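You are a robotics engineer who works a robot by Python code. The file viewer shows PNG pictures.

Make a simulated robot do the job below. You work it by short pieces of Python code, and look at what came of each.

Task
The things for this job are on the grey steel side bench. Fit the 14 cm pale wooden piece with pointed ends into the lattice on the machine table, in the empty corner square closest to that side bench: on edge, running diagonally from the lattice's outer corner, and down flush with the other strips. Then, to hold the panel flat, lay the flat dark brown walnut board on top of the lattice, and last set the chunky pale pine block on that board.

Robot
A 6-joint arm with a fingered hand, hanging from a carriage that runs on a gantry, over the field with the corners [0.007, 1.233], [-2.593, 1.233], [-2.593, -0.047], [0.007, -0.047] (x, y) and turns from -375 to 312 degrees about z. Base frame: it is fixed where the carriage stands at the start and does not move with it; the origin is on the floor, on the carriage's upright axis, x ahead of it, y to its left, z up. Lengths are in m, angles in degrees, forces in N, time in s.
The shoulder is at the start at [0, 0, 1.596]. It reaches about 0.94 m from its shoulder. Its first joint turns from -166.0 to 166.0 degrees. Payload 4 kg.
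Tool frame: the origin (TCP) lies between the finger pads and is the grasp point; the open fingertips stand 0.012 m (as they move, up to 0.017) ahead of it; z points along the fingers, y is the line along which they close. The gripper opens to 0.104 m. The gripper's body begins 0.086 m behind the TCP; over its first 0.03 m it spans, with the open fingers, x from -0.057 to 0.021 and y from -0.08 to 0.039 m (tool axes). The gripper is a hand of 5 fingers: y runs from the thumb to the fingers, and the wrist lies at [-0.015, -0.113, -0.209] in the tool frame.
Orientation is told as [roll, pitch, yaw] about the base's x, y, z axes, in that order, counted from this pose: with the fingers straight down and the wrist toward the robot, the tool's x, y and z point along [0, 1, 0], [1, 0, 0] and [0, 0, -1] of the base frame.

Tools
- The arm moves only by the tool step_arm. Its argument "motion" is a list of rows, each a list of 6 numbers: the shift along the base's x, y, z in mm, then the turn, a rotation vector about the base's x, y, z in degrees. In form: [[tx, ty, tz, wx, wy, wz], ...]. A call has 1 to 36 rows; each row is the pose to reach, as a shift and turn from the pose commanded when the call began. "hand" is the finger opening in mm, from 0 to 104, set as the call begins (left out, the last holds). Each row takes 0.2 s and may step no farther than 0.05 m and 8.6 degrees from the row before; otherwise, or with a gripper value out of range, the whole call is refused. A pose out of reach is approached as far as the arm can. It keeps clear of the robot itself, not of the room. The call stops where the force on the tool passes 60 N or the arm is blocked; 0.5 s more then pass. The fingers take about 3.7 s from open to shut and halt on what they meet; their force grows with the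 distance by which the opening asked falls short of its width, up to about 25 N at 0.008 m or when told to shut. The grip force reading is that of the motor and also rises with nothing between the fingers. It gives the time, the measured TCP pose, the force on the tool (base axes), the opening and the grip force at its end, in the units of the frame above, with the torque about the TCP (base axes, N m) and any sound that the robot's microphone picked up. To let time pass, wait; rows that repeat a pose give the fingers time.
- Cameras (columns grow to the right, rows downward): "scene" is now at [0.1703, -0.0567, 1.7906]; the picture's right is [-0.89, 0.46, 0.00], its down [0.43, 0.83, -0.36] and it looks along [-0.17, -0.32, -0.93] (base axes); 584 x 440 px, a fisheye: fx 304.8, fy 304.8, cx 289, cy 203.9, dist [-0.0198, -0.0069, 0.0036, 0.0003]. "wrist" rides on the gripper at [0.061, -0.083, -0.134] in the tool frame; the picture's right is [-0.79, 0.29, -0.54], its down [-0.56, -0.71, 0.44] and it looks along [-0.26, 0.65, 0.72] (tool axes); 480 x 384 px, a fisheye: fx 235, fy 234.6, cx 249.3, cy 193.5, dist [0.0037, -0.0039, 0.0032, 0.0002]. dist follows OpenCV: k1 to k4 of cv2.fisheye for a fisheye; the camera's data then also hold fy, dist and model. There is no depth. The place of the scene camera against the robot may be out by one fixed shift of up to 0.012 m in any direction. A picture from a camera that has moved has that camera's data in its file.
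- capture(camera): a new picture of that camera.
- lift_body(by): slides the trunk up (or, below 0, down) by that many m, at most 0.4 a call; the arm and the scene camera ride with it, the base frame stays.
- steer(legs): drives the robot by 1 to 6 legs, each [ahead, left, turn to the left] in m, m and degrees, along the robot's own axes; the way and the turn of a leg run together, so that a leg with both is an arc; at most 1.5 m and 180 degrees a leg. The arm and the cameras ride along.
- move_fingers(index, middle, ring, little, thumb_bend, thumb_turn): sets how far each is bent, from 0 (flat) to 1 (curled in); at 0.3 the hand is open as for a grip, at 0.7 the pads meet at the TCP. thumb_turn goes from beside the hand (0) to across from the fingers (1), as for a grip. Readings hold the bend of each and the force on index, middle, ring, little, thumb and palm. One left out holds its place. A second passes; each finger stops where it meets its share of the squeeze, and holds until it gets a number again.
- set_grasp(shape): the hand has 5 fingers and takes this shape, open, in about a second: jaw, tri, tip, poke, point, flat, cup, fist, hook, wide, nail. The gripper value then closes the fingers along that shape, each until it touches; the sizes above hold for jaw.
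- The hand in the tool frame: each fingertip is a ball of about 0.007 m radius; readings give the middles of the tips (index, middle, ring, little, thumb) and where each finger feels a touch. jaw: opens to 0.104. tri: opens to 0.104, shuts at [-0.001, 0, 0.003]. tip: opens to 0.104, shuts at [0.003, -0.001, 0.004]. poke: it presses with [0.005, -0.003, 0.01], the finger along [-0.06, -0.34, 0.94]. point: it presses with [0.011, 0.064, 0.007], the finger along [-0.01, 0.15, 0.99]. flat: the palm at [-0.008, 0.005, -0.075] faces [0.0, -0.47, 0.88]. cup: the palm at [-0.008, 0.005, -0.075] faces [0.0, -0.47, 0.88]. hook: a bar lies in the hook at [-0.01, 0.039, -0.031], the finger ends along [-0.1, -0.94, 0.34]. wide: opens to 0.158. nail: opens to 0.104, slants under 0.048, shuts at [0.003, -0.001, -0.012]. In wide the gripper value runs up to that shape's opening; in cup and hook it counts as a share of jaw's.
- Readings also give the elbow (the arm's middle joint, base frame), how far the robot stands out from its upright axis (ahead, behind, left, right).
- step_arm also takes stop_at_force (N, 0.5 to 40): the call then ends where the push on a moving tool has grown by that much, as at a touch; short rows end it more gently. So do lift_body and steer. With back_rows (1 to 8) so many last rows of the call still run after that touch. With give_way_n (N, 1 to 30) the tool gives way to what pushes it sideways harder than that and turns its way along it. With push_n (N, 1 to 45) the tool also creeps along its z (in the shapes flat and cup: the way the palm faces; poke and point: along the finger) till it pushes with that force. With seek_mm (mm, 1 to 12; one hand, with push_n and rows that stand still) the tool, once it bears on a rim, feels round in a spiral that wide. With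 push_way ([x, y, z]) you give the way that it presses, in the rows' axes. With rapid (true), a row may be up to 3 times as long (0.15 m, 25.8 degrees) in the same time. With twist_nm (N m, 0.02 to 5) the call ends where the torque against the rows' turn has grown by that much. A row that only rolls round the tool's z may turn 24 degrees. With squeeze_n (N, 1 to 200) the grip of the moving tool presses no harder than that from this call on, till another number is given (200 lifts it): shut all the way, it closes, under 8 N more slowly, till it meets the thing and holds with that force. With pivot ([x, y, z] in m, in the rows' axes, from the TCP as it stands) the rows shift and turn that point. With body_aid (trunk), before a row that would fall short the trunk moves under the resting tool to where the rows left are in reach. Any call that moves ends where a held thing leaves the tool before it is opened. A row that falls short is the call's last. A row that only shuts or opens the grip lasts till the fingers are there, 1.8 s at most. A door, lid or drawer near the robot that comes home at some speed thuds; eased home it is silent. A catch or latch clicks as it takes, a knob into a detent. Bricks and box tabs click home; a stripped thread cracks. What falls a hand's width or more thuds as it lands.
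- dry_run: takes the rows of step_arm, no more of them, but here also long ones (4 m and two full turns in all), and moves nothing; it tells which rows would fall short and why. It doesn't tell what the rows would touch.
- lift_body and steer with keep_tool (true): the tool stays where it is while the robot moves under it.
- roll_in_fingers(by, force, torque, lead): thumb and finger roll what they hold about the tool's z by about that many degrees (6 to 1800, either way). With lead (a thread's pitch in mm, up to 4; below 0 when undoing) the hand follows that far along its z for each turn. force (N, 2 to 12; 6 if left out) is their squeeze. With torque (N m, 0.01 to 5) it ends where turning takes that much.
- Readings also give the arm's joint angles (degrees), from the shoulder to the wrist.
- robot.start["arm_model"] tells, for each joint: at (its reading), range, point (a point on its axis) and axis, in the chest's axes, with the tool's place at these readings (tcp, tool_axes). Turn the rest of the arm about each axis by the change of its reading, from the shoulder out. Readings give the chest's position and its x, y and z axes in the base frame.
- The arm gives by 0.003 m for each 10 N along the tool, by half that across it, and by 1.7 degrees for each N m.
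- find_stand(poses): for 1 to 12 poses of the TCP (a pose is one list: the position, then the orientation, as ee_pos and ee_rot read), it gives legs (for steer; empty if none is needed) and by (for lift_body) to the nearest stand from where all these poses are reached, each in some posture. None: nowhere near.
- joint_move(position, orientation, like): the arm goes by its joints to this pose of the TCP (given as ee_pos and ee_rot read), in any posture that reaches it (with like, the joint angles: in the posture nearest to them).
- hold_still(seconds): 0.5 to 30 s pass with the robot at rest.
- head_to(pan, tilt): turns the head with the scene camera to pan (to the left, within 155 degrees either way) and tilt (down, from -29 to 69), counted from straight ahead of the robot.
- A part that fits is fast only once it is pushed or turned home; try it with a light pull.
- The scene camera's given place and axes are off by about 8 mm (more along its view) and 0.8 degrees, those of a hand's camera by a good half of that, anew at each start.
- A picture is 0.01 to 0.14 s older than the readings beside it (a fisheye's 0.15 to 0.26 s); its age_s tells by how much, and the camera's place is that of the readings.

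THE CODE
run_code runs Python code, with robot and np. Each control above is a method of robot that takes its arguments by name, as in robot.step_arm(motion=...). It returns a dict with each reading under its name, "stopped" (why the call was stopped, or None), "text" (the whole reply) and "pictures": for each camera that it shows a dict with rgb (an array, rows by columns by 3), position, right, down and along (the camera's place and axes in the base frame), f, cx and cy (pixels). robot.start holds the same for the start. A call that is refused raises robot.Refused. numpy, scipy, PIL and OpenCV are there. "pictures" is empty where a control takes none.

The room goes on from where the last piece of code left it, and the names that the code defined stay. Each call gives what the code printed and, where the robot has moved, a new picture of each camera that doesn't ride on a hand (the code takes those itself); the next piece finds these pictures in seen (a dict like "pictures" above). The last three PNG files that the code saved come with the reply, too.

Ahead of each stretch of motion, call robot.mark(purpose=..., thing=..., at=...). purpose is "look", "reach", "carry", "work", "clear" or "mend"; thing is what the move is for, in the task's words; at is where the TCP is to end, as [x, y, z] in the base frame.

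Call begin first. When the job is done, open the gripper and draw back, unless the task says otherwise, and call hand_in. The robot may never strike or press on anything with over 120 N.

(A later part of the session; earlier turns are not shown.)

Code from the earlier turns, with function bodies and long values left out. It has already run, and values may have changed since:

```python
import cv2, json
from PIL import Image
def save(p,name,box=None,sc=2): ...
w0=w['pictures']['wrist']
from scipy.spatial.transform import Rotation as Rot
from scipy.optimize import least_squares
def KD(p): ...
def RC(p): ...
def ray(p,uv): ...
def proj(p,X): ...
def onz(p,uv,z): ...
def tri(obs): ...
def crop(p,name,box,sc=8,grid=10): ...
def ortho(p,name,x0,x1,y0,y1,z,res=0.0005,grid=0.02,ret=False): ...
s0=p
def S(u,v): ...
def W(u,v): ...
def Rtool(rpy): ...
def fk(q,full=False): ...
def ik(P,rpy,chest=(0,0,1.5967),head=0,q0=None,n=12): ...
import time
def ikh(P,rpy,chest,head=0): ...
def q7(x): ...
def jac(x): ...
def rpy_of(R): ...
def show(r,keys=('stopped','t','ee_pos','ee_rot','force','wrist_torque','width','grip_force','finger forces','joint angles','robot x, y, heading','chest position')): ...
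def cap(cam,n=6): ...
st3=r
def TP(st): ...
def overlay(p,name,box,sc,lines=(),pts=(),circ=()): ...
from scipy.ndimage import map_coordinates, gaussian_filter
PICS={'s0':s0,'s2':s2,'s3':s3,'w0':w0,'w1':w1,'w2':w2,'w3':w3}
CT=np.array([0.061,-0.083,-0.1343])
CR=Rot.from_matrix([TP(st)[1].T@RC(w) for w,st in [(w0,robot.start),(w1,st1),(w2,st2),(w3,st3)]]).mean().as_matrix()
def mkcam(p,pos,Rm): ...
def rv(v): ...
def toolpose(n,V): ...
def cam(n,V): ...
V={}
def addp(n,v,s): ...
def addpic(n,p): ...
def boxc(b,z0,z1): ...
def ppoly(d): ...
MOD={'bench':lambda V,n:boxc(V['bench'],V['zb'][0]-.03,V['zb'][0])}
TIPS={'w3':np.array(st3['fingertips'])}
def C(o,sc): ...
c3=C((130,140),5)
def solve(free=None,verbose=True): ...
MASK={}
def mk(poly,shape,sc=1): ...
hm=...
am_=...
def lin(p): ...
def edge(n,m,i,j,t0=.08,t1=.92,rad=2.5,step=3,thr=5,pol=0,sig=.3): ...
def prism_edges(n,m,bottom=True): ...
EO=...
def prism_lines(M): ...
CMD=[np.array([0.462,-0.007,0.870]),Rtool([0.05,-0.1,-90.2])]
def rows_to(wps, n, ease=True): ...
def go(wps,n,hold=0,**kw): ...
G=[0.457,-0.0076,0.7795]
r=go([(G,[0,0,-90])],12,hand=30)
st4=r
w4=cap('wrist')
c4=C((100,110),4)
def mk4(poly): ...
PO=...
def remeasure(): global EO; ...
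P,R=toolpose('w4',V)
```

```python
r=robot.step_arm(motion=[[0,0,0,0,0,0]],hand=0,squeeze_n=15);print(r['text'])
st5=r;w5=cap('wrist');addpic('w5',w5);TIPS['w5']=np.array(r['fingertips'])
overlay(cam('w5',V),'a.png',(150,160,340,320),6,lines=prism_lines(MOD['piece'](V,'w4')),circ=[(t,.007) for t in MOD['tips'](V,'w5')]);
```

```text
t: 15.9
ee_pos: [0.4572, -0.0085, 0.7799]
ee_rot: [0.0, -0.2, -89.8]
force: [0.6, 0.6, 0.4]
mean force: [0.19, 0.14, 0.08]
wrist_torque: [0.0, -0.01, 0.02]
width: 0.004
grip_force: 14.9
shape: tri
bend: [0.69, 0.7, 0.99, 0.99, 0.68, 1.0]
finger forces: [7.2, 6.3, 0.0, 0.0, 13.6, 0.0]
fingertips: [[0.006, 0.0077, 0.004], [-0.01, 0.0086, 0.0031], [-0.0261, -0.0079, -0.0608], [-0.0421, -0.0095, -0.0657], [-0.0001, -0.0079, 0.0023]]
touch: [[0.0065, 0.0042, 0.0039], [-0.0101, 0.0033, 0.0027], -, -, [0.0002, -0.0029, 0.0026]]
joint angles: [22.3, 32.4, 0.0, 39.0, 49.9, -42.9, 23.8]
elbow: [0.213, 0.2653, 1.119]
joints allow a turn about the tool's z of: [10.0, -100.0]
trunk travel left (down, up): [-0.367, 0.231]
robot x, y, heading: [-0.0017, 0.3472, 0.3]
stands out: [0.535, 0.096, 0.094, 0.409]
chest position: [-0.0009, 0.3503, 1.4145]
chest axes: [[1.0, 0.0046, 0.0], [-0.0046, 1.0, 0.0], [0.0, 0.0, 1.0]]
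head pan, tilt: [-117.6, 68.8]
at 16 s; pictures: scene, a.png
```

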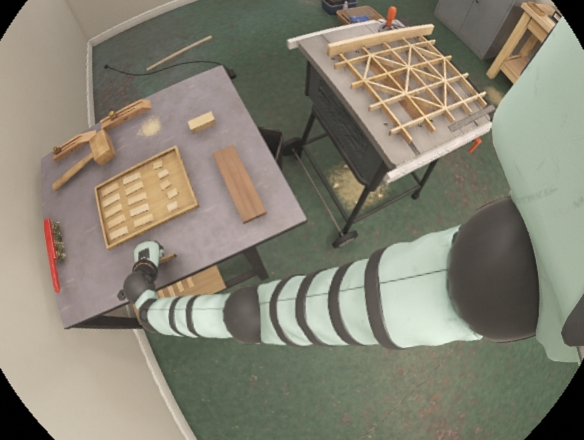

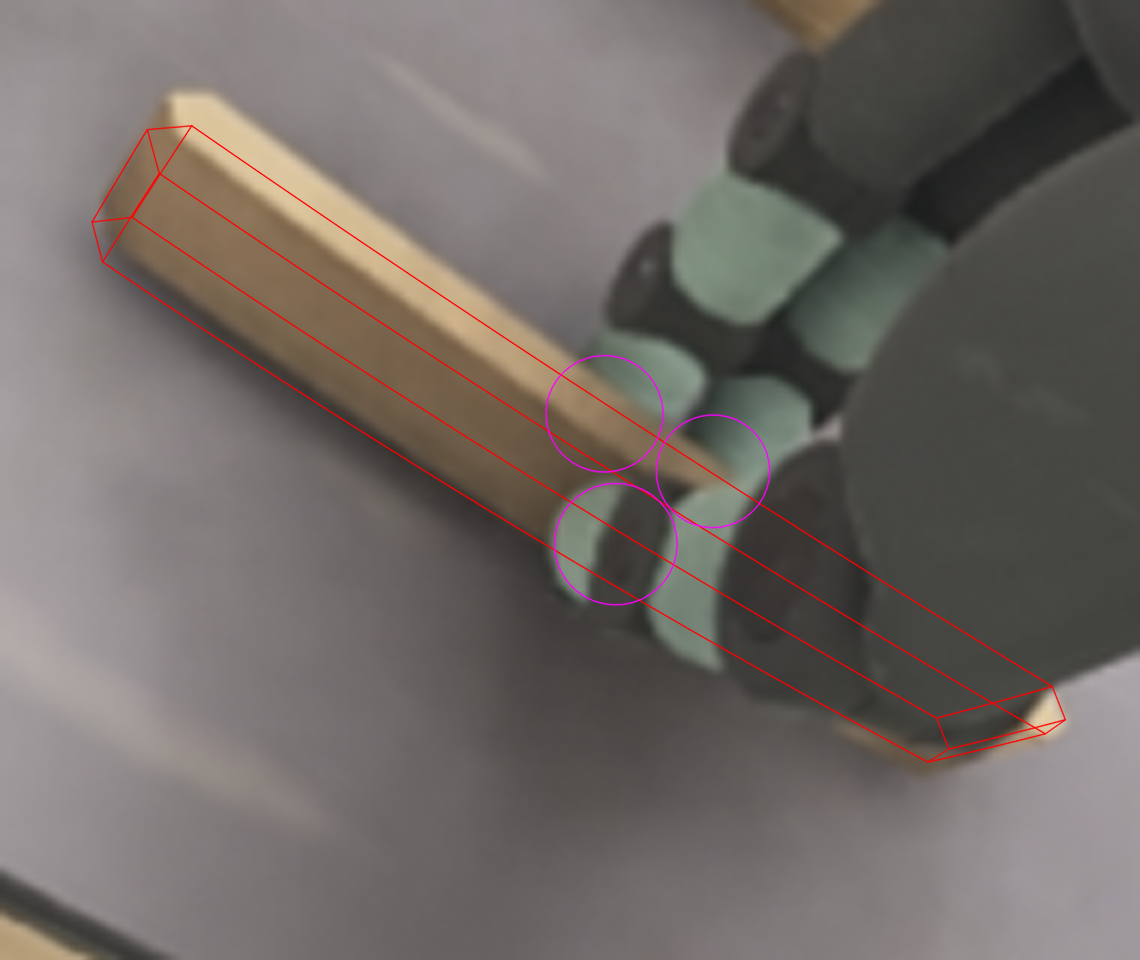

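```python
addp('lat',[-0.385,-0.03,0.88,0.0,0.108,0.108],[.05,.05,.05,.05,.01,.01]);addp('ldim',[0.008,0.0225],[.002,.003])
def latT(V,pts):
    l=V['lat'];return np.asarray(pts,float)@rv([0,0,l[3]]).T+l[:3]
MOD['nodes']=lambda V,n:latT(V,[[-i*V['lat'][4],-j*V['lat'][5],0] for i in range(5) for j in range(4)])
cl=C((280,30),6);c00=C((340,100),6)
N2={(0,0):(634,753),(0,1):(541,617),(0,2):(451,495),(0,3):(364,385),(1,0):(762,692),(1,1):(667,562),(1,2):(576,446),(1,3):(490,341),(2,0):(880,638),(2,1):(785,515),(2,2):(695,404),(2,3):(606,303),(3,0):(985,590),(3,1):(892,473),(3,2):(802,367),(3,3):(714,272),(4,0):(1078,548),(4,1):(989,439),(4,2):(901,337),(4,3):(813,244)}
N0={(0,0):(591,832),(0,1):(496,675),(0,2):(398,520),(0,3):(299,372),(1,3):(428,310)}
PO+=[('s2','nodes',i*4+j,cl(*p_),.6) for (i,j),p_ in N2.items()]+[('s0','nodes',i*4+j,c00(*p_),.6) for (i,j),p_ in N0.items()]
solve()
print(latT(V,[[-V['lat'][4]/2,-V['lat'][5]/2,0]]))
wp=[([0.455,-0.0076,0.815],[0,0,-90]),([0.32,-0.06,0.835],[0,0,-47])]
print(robot.dry_run(motion=rows_to(wp,9))['text'])
print(ikh([0.32,-0.06,0.835],[0,0,-47],(0,0.35,1.4145)),ikh([0.32,-0.06,0.735],[0,0,-47],(0,0.35,1.4145)))
```

```text
cost 182.7176289969642 2225
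mw [ 0.0027  0.0004  0.0076 -0.002  -0.0001  0.0014] +- [0.0007 0.0008 0.001  0.0009 0.001  0.0011]
ms [-0.0052 -0.005  -0.0019 -0.0021 -0.0025 -0.0171] +- [0.0022 0.0024 0.0021 0.0022 0.002  0.0016]
zb [0.7599] +- [0.0009]
bench [ 0.4423 -0.3059  0.9042  0.7355  0.0023] +- [0.0006 0.0007 0.0014 0.0012 0.0015]
board [ 0.1268 -0.1369  0.0746  0.2592  0.0008  0.0174] +- [0.0005 0.0006 0.0004 0.0005 0.0026 0.0003]
tray [ 0.4404 -0.2352  0.3332  0.2324 -0.0004  0.019 ] +- [0.0005 0.0008 0.0008 0.0007 0.0023 0.0005]
block [ 0.1569 -0.4062  0.0905  0.0407 -0.0009  0.0299] +- [0.0006 0.0005 0.0005 0.0004 0.0061 0.0004]
piece [ 0.4562 -0.0075  0.0016] +- [0.0009 0.0007 0.0026]
pdim [0.1405 0.0073 0.0225] +- [0.0016 0.0001 0.0003]
lat [-0.3875 -0.0393  0.8815  0.0056  0.1056  0.1056] +- [0.0029 0.0018 0.0044 0.0037 0.0007 0.0006]
ldim [0.008  0.0225] +- [0.002 0.003]
[[-0.44   -0.0924  0.8815]]
every row is in reach
fingertips at the last pose, as now bent (base frame): [[0.33, -0.062, 0.831], [0.318, -0.073, 0.832], [0.296, -0.073, 0.896], [0.283, -0.082, 0.9], [0.315, -0.054, 0.833]]
[[58, 7, 89, -13, -59, 2]] [[57, 10, 68, -8, -41, -3]]
at 16 s; pictures: scene
```

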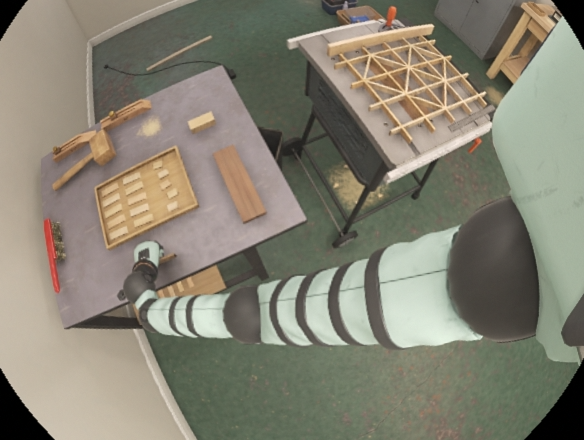

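```python
robot.mark(purpose='carry',thing='pale wooden piece with pointed ends',at=[-0.44,-0.092,0.88])
r=go([([0.455,-0.0076,0.815],[0,0,-90]),([0.32,-0.09,0.84],[0,0,-44])],10)
st6=r;w6=cap('wrist',3)
if r['stopped'] is None and r['grip_force']>8:
    r=robot.lift_body(by=0.15);show(r)
    st7=r;w7=cap('wrist',3)
    if r['stopped'] is None:
        r=robot.steer(legs=[[-0.76,0,0]]);show(r)
        st8=r;s8=cap('scene');w8=cap('wrist')
        save(w8,'c.png')
save(w6,'a.png');save(w7,'b.png')
```

```text
{'stopped': None, 't': 18.6, 'ee_pos': [0.3201, -0.0899, 0.8393], 'ee_rot': [-0.1, 0.2, -43.9], 'force': [1.1, -1.1, -0.3], 'wrist_torque': [0.01, 0.01, 0.0], 'width': 0.0039, 'grip_force': 15.0, 'finger forces': [7.3, 6.1, 0.1, 0.1, 13.4, 0.1], 'joint angles': [62.2, 12.2, 0.0, 83.2, -20.4, -58.4, 2.9], 'robot x, y, heading': [-0.0017, 0.3472, 0.3], 'chest position': [-0.0009, 0.3502, 1.4145]}
{'stopped': None, 't': 21.0, 'ee_pos': [0.3204, -0.091, 0.9888], 'ee_rot': [-0.1, 0.3, -44.0], 'force': [0.1, 1.0, 0.3], 'wrist_torque': [-0.02, 0.0, -0.02], 'width': 0.0037, 'grip_force': 15.4, 'finger forces': [7.6, 5.8, 0.1, 0.0, 13.4, 0.0], 'joint angles': [62.3, 12.2, 0.0, 82.9, -20.4, -58.1, 2.8], 'robot x, y, heading': [-0.0018, 0.3472, 0.3], 'chest position': [-0.0016, 0.3497, 1.5667]}
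{'stopped': 'stopped in leg 1: the held thing left the tool; the commanded pose is now the measured one', 't': 23.7, 'ee_pos': [0.2019, -0.0907, 0.9886], 'ee_rot': [-0.1, 0.3, -43.9], 'force': [-0.1, -0.1, 0.5], 'wrist_torque': [0.01, -0.01, -0.03], 'width': 0.0003, 'grip_force': 14.9, 'finger forces': [0.0, 0.1, 0.0, 0.0, 0.0, 0.0], 'joint angles': [62.3, 12.2, 0.0, 83.0, -20.5, -58.3, 2.9], 'robot x, y, heading': [-0.1181, 0.3503, 0.6], 'chest position': [-0.1195, 0.3494, 1.5666]}
at 24 s; pictures: scene, c.png, a.png, b.png
```

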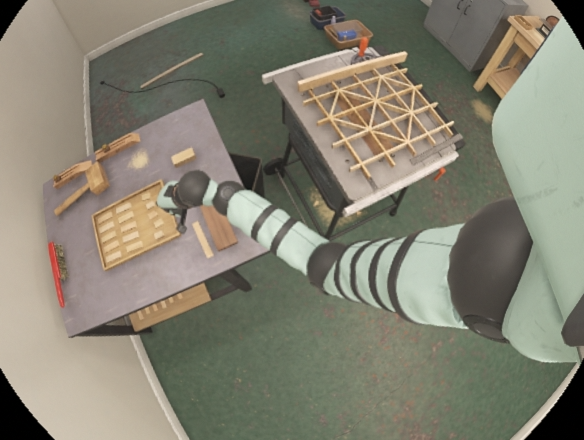

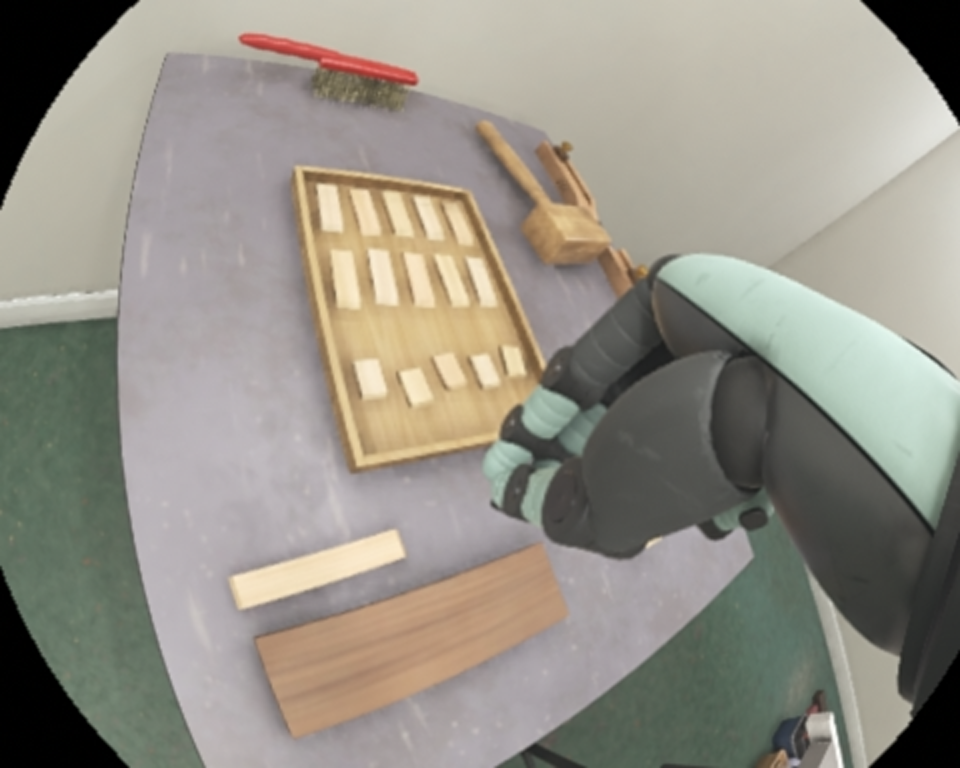

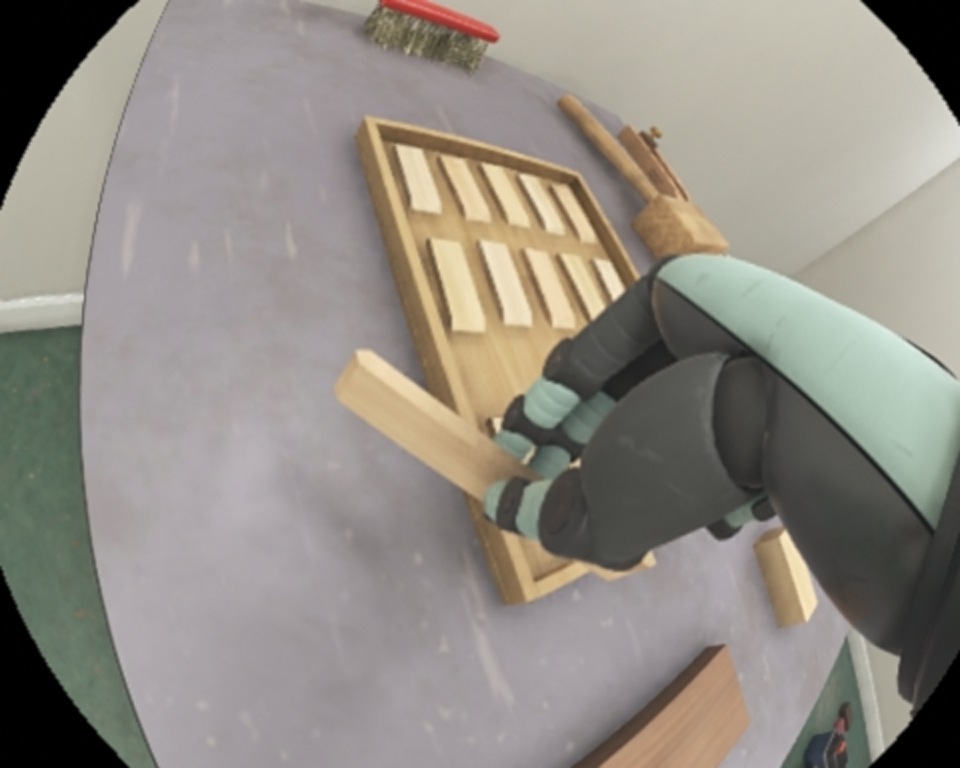

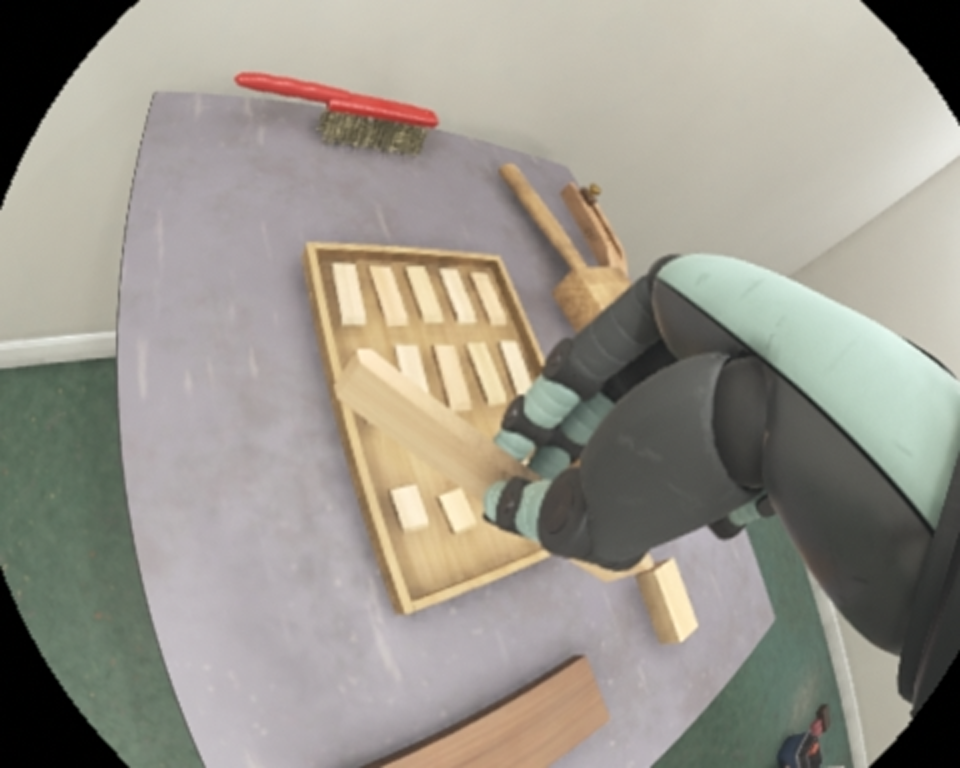

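```python
for st in (st5,st6,st7,st8): print(st['t'],st['width'],st['fingertips'],st.get('touch'),st['bend'])
print(st8['text'])
ims=[overlay(cam('w5',V)|{'rgb':w['rgb']},None,(150,160,340,300),5,lines=prism_lines(MOD['piece'](V,'w4'))) for w in (w5,w6,w7,w8)]
Image.fromarray(np.vstack([np.hstack(ims[:2]),np.hstack(ims[2:])])).save('a.png')
```

```text
15.9 0.004 [[0.006, 0.0077, 0.004], [-0.01, 0.0086, 0.0031], [-0.0261, -0.0079, -0.0608], [-0.0421, -0.0095, -0.0657], [-0.0001, -0.0079, 0.0023]] [[0.0065, 0.0042, 0.0039], [-0.0101, 0.0033, 0.0027], None, None, [0.0002, -0.0029, 0.0026]] [0.69, 0.7, 0.99, 0.99, 0.68, 1.0]
18.6 0.0039 [[0.006, 0.0077, 0.004], [-0.01, 0.0086, 0.0031], [-0.0272, -0.005, -0.0653], [-0.0429, -0.0088, -0.0696], [-0.0001, -0.0079, 0.0023]] [[0.0054, 0.0042, 0.0045], [-0.0098, 0.0027, 0.0034], None, None, [0.0003, -0.0027, 0.0034]] [0.69, 0.7, 1.0, 1.0, 0.68, 1.0]
21.0 0.0037 [[0.006, 0.0077, 0.004], [-0.0103, 0.007, 0.0037], [-0.0274, -0.0039, -0.0658], [-0.0439, -0.0072, -0.0713], [0.0003, -0.009, 0.0016]] [[0.0058, 0.0039, 0.0022], [-0.0103, 0.003, 0.0027], None, None, [-0.0003, -0.0037, 0.003]] [0.7, 0.7, 1.0, 1.0, 0.68, 1.0]
23.7 0.0003 [[0.0063, 0.0045, 0.0041], [-0.0094, 0.0011, 0.0024], [-0.0267, -0.006, -0.0641], [-0.0422, -0.0094, -0.0675], [-0.0002, -0.0038, 0.0006]] None [0.7, 0.72, 1.0, 1.0, 0.71, 1.0]
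t: 23.7
ee_pos: [0.2019, -0.0907, 0.9886]
ee_rot: [-0.1, 0.3, -43.9]
force: [-0.1, -0.1, 0.5]
wrist_torque: [0.01, -0.01, -0.03]
width: 0.0003
grip_force: 14.9
shape: tri
bend: [0.7, 0.72, 1.0, 1.0, 0.71, 1.0]
finger forces: [0.0, 0.1, 0.0, 0.0, 0.0, 0.0]
fingertips: [[0.0063, 0.0045, 0.0041], [-0.0094, 0.0011, 0.0024], [-0.0267, -0.006, -0.0641], [-0.0422, -0.0094, -0.0675], [-0.0002, -0.0038, 0.0006]]
joint angles: [62.3, 12.2, 0.0, 83.0, -20.5, -58.3, 2.9]
elbow: [-0.0649, 0.247, 1.2057]
trunk travel left (down, up): [-0.517, 0.081]
robot x, y, heading: [-0.1181, 0.3503, 0.6]
stands out: [0.361, 0.096, 0.096, 0.503]
chest position: [-0.1195, 0.3494, 1.5666]
chest axes: [[1.0, 0.0062, 0.0], [-0.0062, 1.0, 0.0], [0.0, 0.0, 1.0]]
head pan, tilt: [-117.6, 68.8]
heard: thud
stopped in leg 1: the held thing left the tool; the commanded pose is now the measured one
at 24 s; pictures: a.png
```

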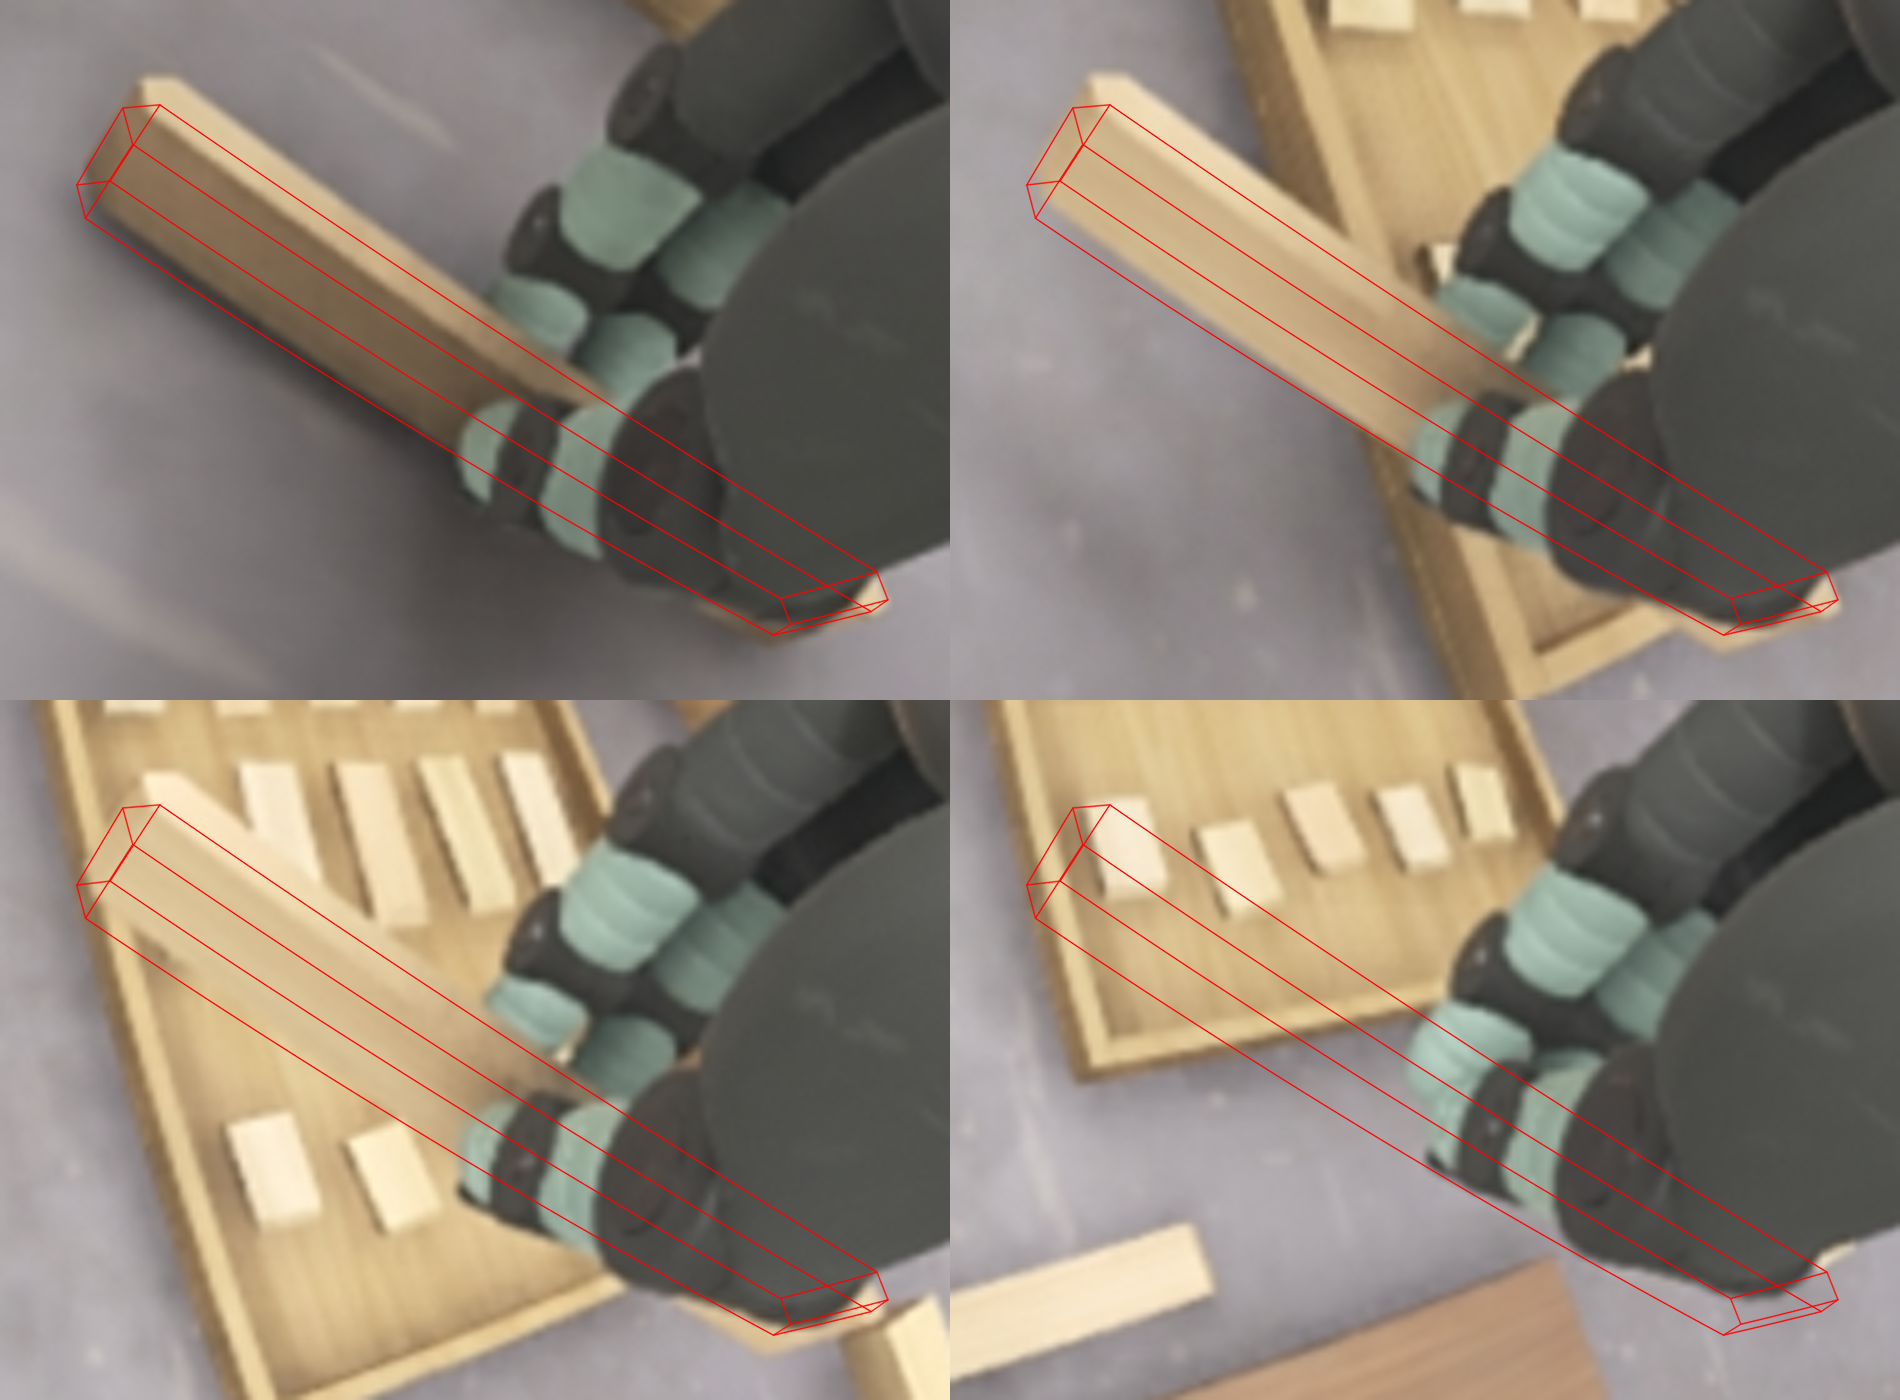

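```python
def tcam(p): m=V['mw'];return mkcam(p,CT+m[:3],CR@rv(m[3:]))
def onx(p,uv,x): d=ray(p,uv);return p['position']+d*(x-p['position'][0])/d[0]
crop(w5,'a.png',(230,150,310,290),10)
crop(w4,'b.png',(225,140,305,300),9)
addpic('w8',w8);addpic('w6',w6);addpic('w7',w7);addpic('s8',s8)
ortho(cam('w8',V),'c.png',-0.04,0.42,-0.30,0.10,0.767,res=0.0004)
cq=C((150,160),5)
obs={'w5':{0:(140,78),5:(178,77),1:(148,113),6:(87,170),7:(96,202),3:(887,607),8:(772,645)},
'w6':{0:(140,75),5:(178,74),1:(148,110),6:(88,162),7:(96,196),3:(886,610),8:(772,652)},
'w7':{0:(142,73),5:(180,71),1:(150,108),6:(90,160),3:(886,612),8:(768,656)}}
for n,o in obs.items():
    def M(x): return (ppoly(V['pdim'])-[0,0,V['pdim'][2]])@np.diag([1,-1,-1.])@rv(x[3:]).T+x[:3]
    r_=least_squares(lambda x:np.concatenate([proj(tcam(w5),M(x)[i])-cq(*uv) for i,uv in o.items()]),np.zeros(6))
    print(n,r_.x[:3]*1e3,np.degrees(r_.x[3:]),r_.cost)
```

```text
w5 [-1.4734  2.5311 -3.1339] [ 5.2871 -0.2587  2.8808] 0.9653563948465567
w6 [-1.102   2.0994 -3.4389] [ 4.5465 -0.3971  3.6152] 0.28747074479097884
w7 [-1.0907  2.0436 -3.3986] [ 4.7083 -0.2009  4.0059] 0.3037211087875229
at 24 s; pictures: a.png, b.png, c.png
```

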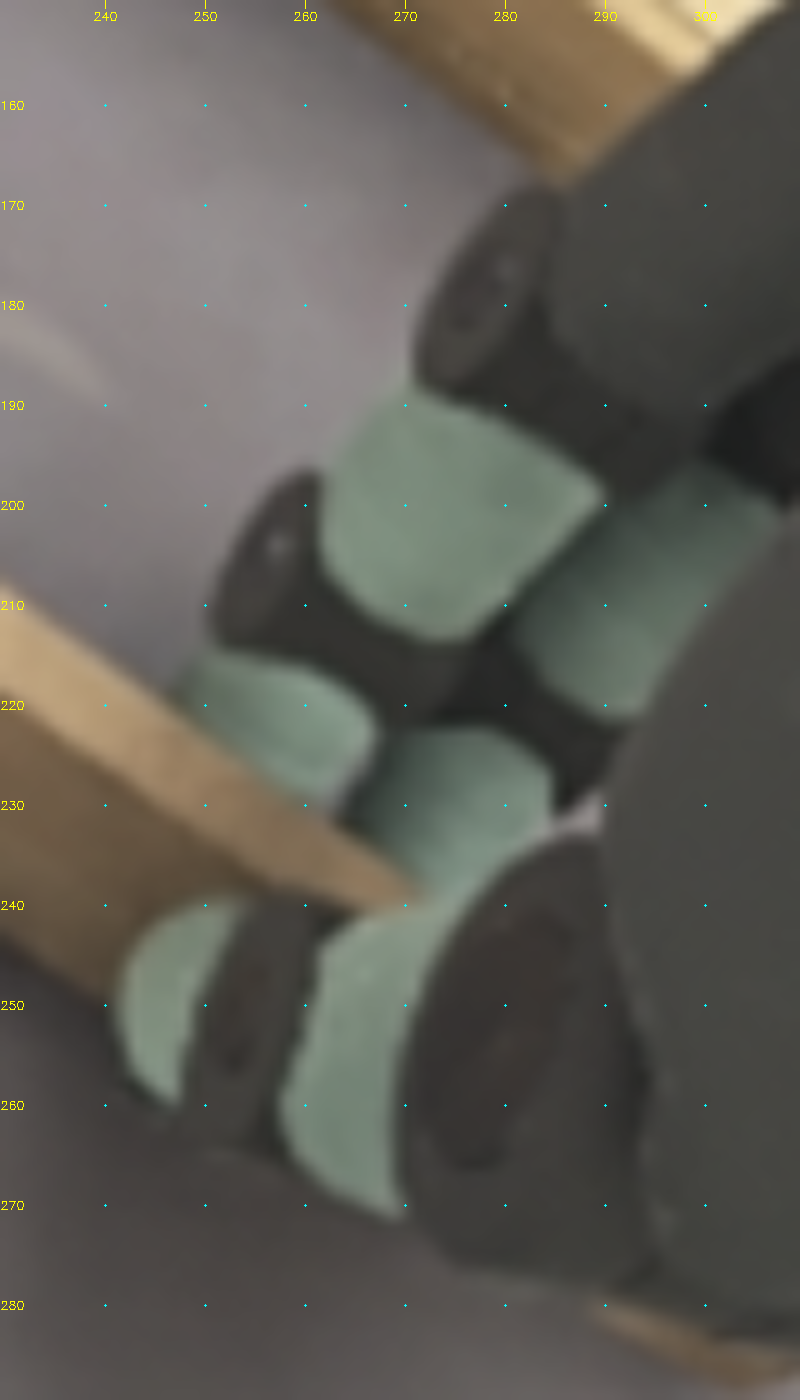

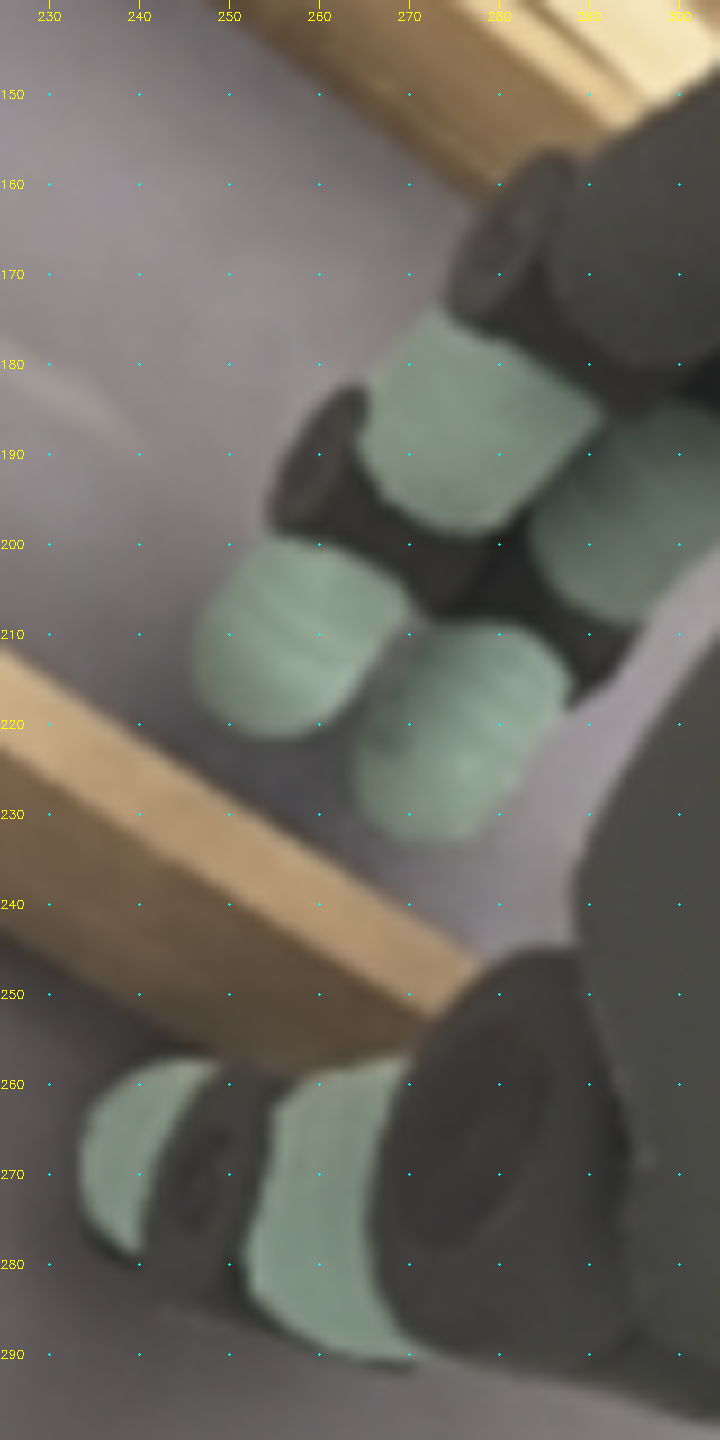

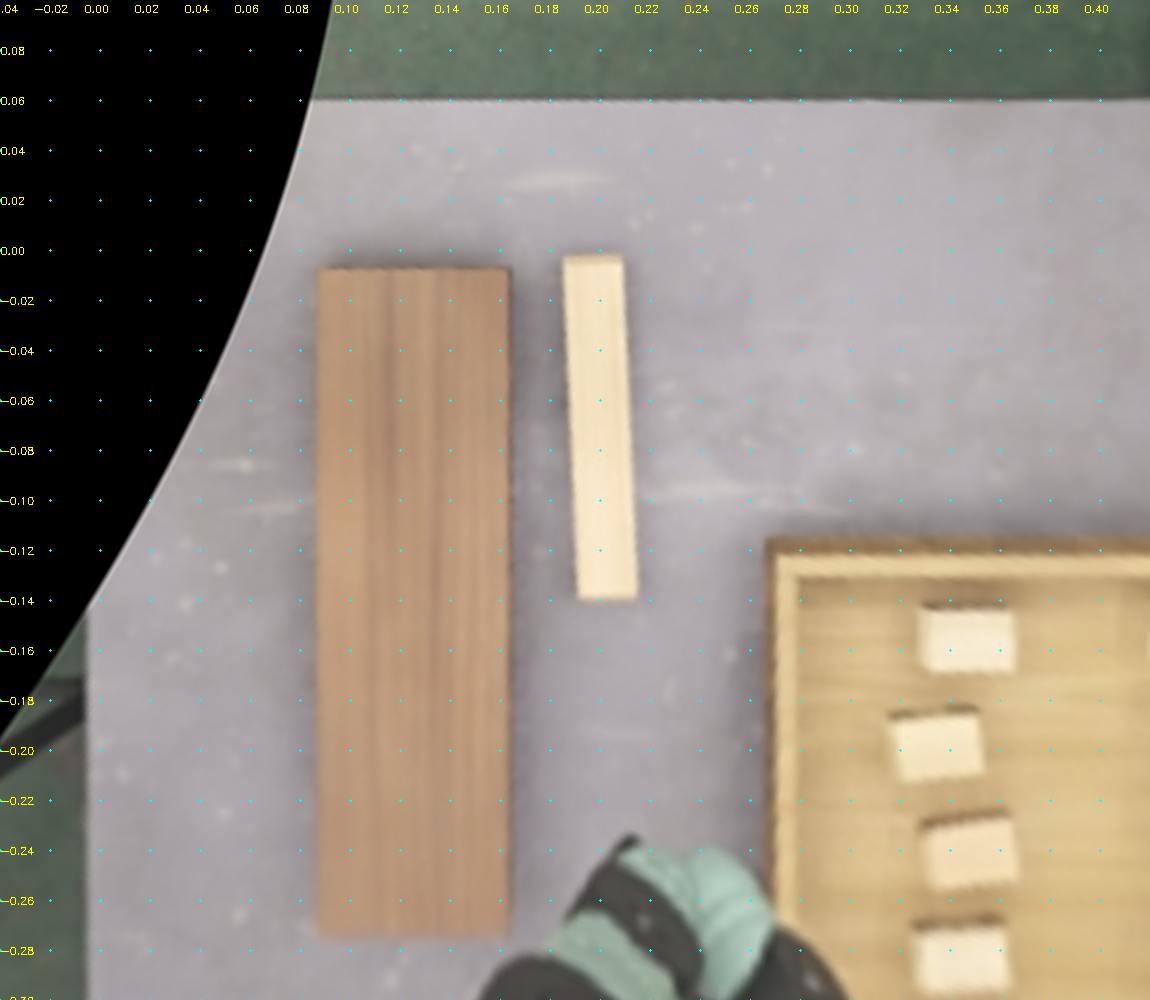

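```python
tc=tcam(w4)
print('w4 idx',st4['fingertips'][0],onx(tc,(259.5,191.5),.0155),onx(tc,(280.5,166.5),.018))
print('w4 th',st4['fingertips'][4],onx(tc,(247,270.5),.009),onx(tc,(276.5,266),.011))
print('w5 idx',st5['fingertips'][0],onx(tc,(256,206),.0145),onx(tc,(278,179),.0175))
print('w5 th',st5['fingertips'][4],onx(tc,(253.5,251),.009),onx(tc,(279.5,253),.011))
print('w3 th',st3['fingertips'][4],onx(tc,c3(535,820),.009),onx(tc,c3(722,657),.011))
addp('flat',[0.2005,-0.071,np.radians(92.3)],[.02,.02,.1])
def flatM(V,f,z):
    d=V['pdim'];M=(ppoly(d)-[0,0,d[2]/2])@rv([np.pi/2,0,0]).T
    return M@rv([0,0,f[2]]).T+[f[0],f[1],z+d[1]/2]
MOD['flat']=lambda V,n:flatM(V,V['flat'],V['zb'][0])
print(MOD['flat'](V,0))
MASK['w8']=mk([(960,345),(850,305),(700,245),(650,255),(540,350),(475,450),(485,520),(560,555),(640,570),(700,545),(770,530),(850,640),(895,660),(890,768),(960,768)],w0['rgb'].shape,2)
MASK['w6']=MASK['w7']=np.maximum(MASK['w8'],mk([(355,340),(325,395),(600,590),(665,575),(540,440)],w0['rgb'].shape,2))
def remeasure2():
    global EO
    remeasure()
    for n in('w6','w7','w8'):
        for m in('bench','board','tray','block'): EO+=prism_edges(n,m,bottom=m not in('bench','tray'))
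    for i,j in[(1,2),(7,8),(0,6),(3,9)]: EO+=edge('w8','flat',i,j)
for it in range(2): remeasure2();solve(verbose=it)
overlay(cam('w8',V),'a.png',(100,220,300,380),6,lines=prism_lines(MOD['flat'](V,0))+prism_lines(MOD['board'](V,0)));
```

```text
w4 idx [0.0071, 0.0227, 0.0034] [ 0.0155  0.0286 -0.0109] [ 0.018   0.0343 -0.0358]
w4 th [-0.0001, -0.0229, 0.0031] [ 0.009  -0.0327 -0.0182] [ 0.011  -0.0377 -0.0481]
w5 idx [0.006, 0.0077, 0.004] [ 0.0145  0.015  -0.0116] [ 0.0175  0.0218 -0.0367]
w5 th [-0.0001, -0.0079, 0.0023] [ 0.009  -0.0197 -0.0181] [ 0.011  -0.0308 -0.0478]
w3 th [0.0, -0.0582, 0.0016] [ 0.009  -0.0528 -0.0193] [ 0.011  -0.04   -0.0472]
[[ 0.2089 -0.0003  0.7635]
 [ 0.2091 -0.004   0.7671]
 [ 0.2144 -0.1371  0.7671]
 [ 0.2146 -0.1407  0.7635]
 [ 0.2144 -0.1371  0.7599]
 [ 0.2091 -0.004   0.7599]
 [ 0.1864 -0.0013  0.7635]
 [ 0.1866 -0.0049  0.7671]
 [ 0.1919 -0.138   0.7671]
 [ 0.1921 -0.1417  0.7635]
 [ 0.1919 -0.138   0.7599]
 [ 0.1866 -0.0049  0.7599]]
cost 293.7634602002613 3465
mw [ 0.002   0.0018  0.0089 -0.002  -0.0004  0.004 ] +- [0.0005 0.0006 0.0009 0.0008 0.0008 0.0009]
ms [-0.0042 -0.0067 -0.0039 -0.0026 -0.0025 -0.0161] +- [0.002  0.0022 0.0018 0.0021 0.0019 0.0015]
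zb [0.7586] +- [0.0008]
bench [ 0.4433 -0.3073  0.9036  0.7345  0.0011] +- [0.0005 0.0005 0.0012 0.001  0.0012]
board [ 0.128  -0.1378  0.0745  0.2593 -0.0021  0.0177] +- [0.0004 0.0005 0.0002 0.0004 0.0019 0.0002]
tray [ 0.4402 -0.237   0.3311  0.233  -0.0057  0.0183] +- [0.0003 0.0005 0.0006 0.0005 0.0018 0.0004]
block [ 0.1578 -0.4072  0.0905  0.0407 -0.0029  0.0296] +- [0.0005 0.0005 0.0004 0.0003 0.0055 0.0003]
piece [ 0.4564 -0.0085 -0.0006] +- [0.0005 0.0006 0.0026]
pdim [0.1384 0.0072 0.0231] +- [0.0004 0.0001 0.0002]
lat [-0.3858 -0.04    0.8799  0.0046  0.1055  0.1055] +- [0.0029 0.0017 0.0044 0.0037 0.0007 0.0006]
ldim [0.008  0.0225] +- [0.002 0.003]
flat [ 0.2012 -0.0727  1.6117] +- [0.0005 0.0006 0.0057]
at 24 s; pictures: a.png
```

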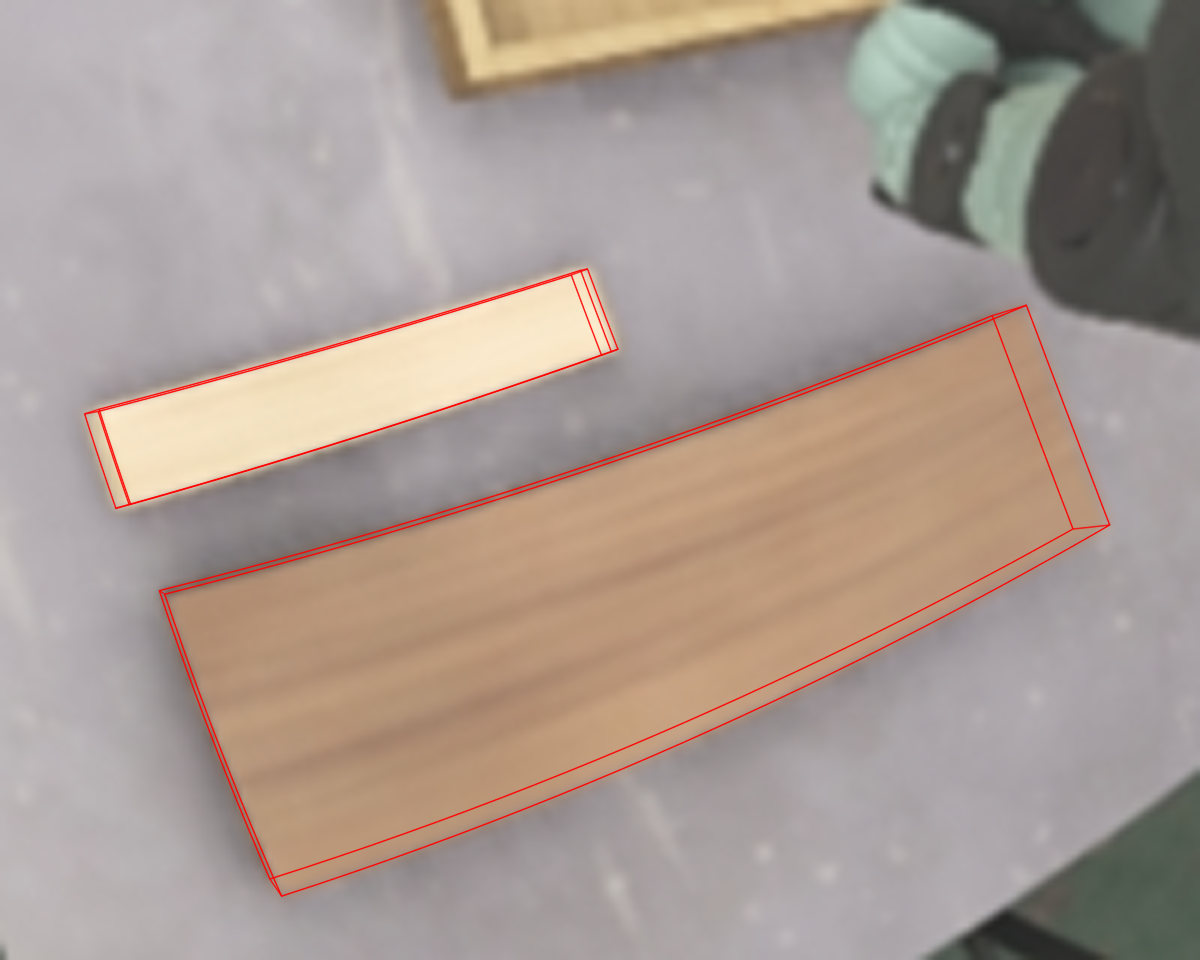

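```python
for cz in (1.47,1.44,1.41,1.38):
    ch=(-0.1195,0.3494,cz)
    print(cz,ikh((0.203,-0.073,0.77),(0,0,2),ch),ikh((0.165,-0.073,0.80),(0,0,0),ch),ikh((0.155,-0.073,0.78),(0,30,0),ch),ikh((0.14,-0.073,0.80),(0,15,0),ch),ikh((0.14,-0.073,0.85),(0,0,-45),ch))
```

```text
1.47 [] [[76, 28, 40, -53, -43, -31]] [[59, 33, 35, -14, -63, -47]] [[71, 26, 48, -44, -59, -30]] [[69, 5, 84, -24, -53, 0]]
1.44 [[72, 33, 31, -49, -40, -33]] [[77, 26, 49, -60, -47, -22]] [[60, 30, 46, -19, -72, -41]] [[72, 26, 55, -53, -64, -21]] [[70, 5, 90, -28, -57, 4]]
1.41 [[72, 30, 43, -56, -45, -24]] [[77, 26, 56, -67, -50, -13]] [[62, 29, 54, -29, -77, -33]] [[73, 26, 59, -64, -66, -10]] [[71, 6, 94, -34, -62, 10]]
1.38 [[73, 29, 51, -62, -49, -16]] [[78, 26, 61, -75, -52, -4]] [[63, 30, 57, -45, -81, -18]] [[74, 28, 62, -75, -68, 1]] [[72, 7, 99, -43, -66, 18]]
at 24 s; pictures: none, as the robot has not moved
```

```python
robot.mark(purpose='mend',thing='pale wooden piece with pointed ends',at=[0.203,-0.073,0.771])
r=robot.lift_body(by=-0.135);show(r)
def sync(n=5):
    ps=[robot.capture(camera='wrist')['pictures']['wrist'] for i in range(1)]
    R=RC(ps[0])@CR.T;CMD[0]=ps[0]['position']-R@CT;CMD[1]=R
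sync();print(CMD[0],rpy_of(CMD[1]))
r=go([([0.203,-0.072,0.797],[0,0,2.3])],9,hand=30,squeeze_n=4)
print(r['fingertips'])
def snap(n,r,mask=None):
    w=cap('wrist');addpic(n,w);TIPS[n]=np.array(r['fingertips'])
    if mask is not None: MASK[n]=mask
    return w
w9=snap('w9',r,MASK['w4'])
overlay(cam('w9',V),'a.png',(60,110,400,380),4,lines=prism_lines(MOD['flat'](V,0))+prism_lines(MOD['board'](V,0)),circ=[(t,.007) for t in MOD['tips'](V,'w9')]);
```

```text
{'stopped': None, 't': 25.9, 'ee_pos': [0.2012, -0.0907, 0.8544], 'ee_rot': [-0.1, 0.3, -43.9], 'force': [-0.4, 0.0, -0.1], 'wrist_torque': [0.0, 0.0, 0.01], 'width': 0.0003, 'grip_force': 2.6, 'finger forces': [0.0, 0.1, 0.0, 0.0, 0.0, 0.1], 'joint angles': [62.2, 12.2, 0.0, 83.0, -20.4, -58.2, 2.9], 'robot x, y, heading': [-0.118, 0.3503, 0.6], 'chest position': [-0.1181, 0.349, 1.4319]}
[ 0.2015 -0.0898  0.8537] [ -0.0385   0.3421 -43.8452]
{'stopped': None, 't': 28.2, 'ee_pos': [0.2031, -0.0736, 0.7964], 'ee_rot': [-0.1, 0.3, 2.2], 'force': [0.1, 0.1, -0.1], 'wrist_torque': [0.0, -0.04, 0.0], 'width': 0.0308, 'grip_force': 0.1, 'finger forces': [0.0, 0.0, 0.0, 0.0, 0.0, 0.0], 'joint angles': [72.6, 29.5, 0.0, 44.4, -56.7, -46.4, -23.0], 'robot x, y, heading': [-0.118, 0.3503, 0.6], 'chest position': [-0.1181, 0.3491, 1.4319]}
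[[0.0064, 0.0224, 0.0037], [-0.0099, 0.0213, 0.0039], [-0.0259, -0.0074, -0.0552], [-0.0416, -0.0099, -0.0621], [-0.0003, -0.0228, 0.0033]]
at 28 s; pictures: scene, a.png
```

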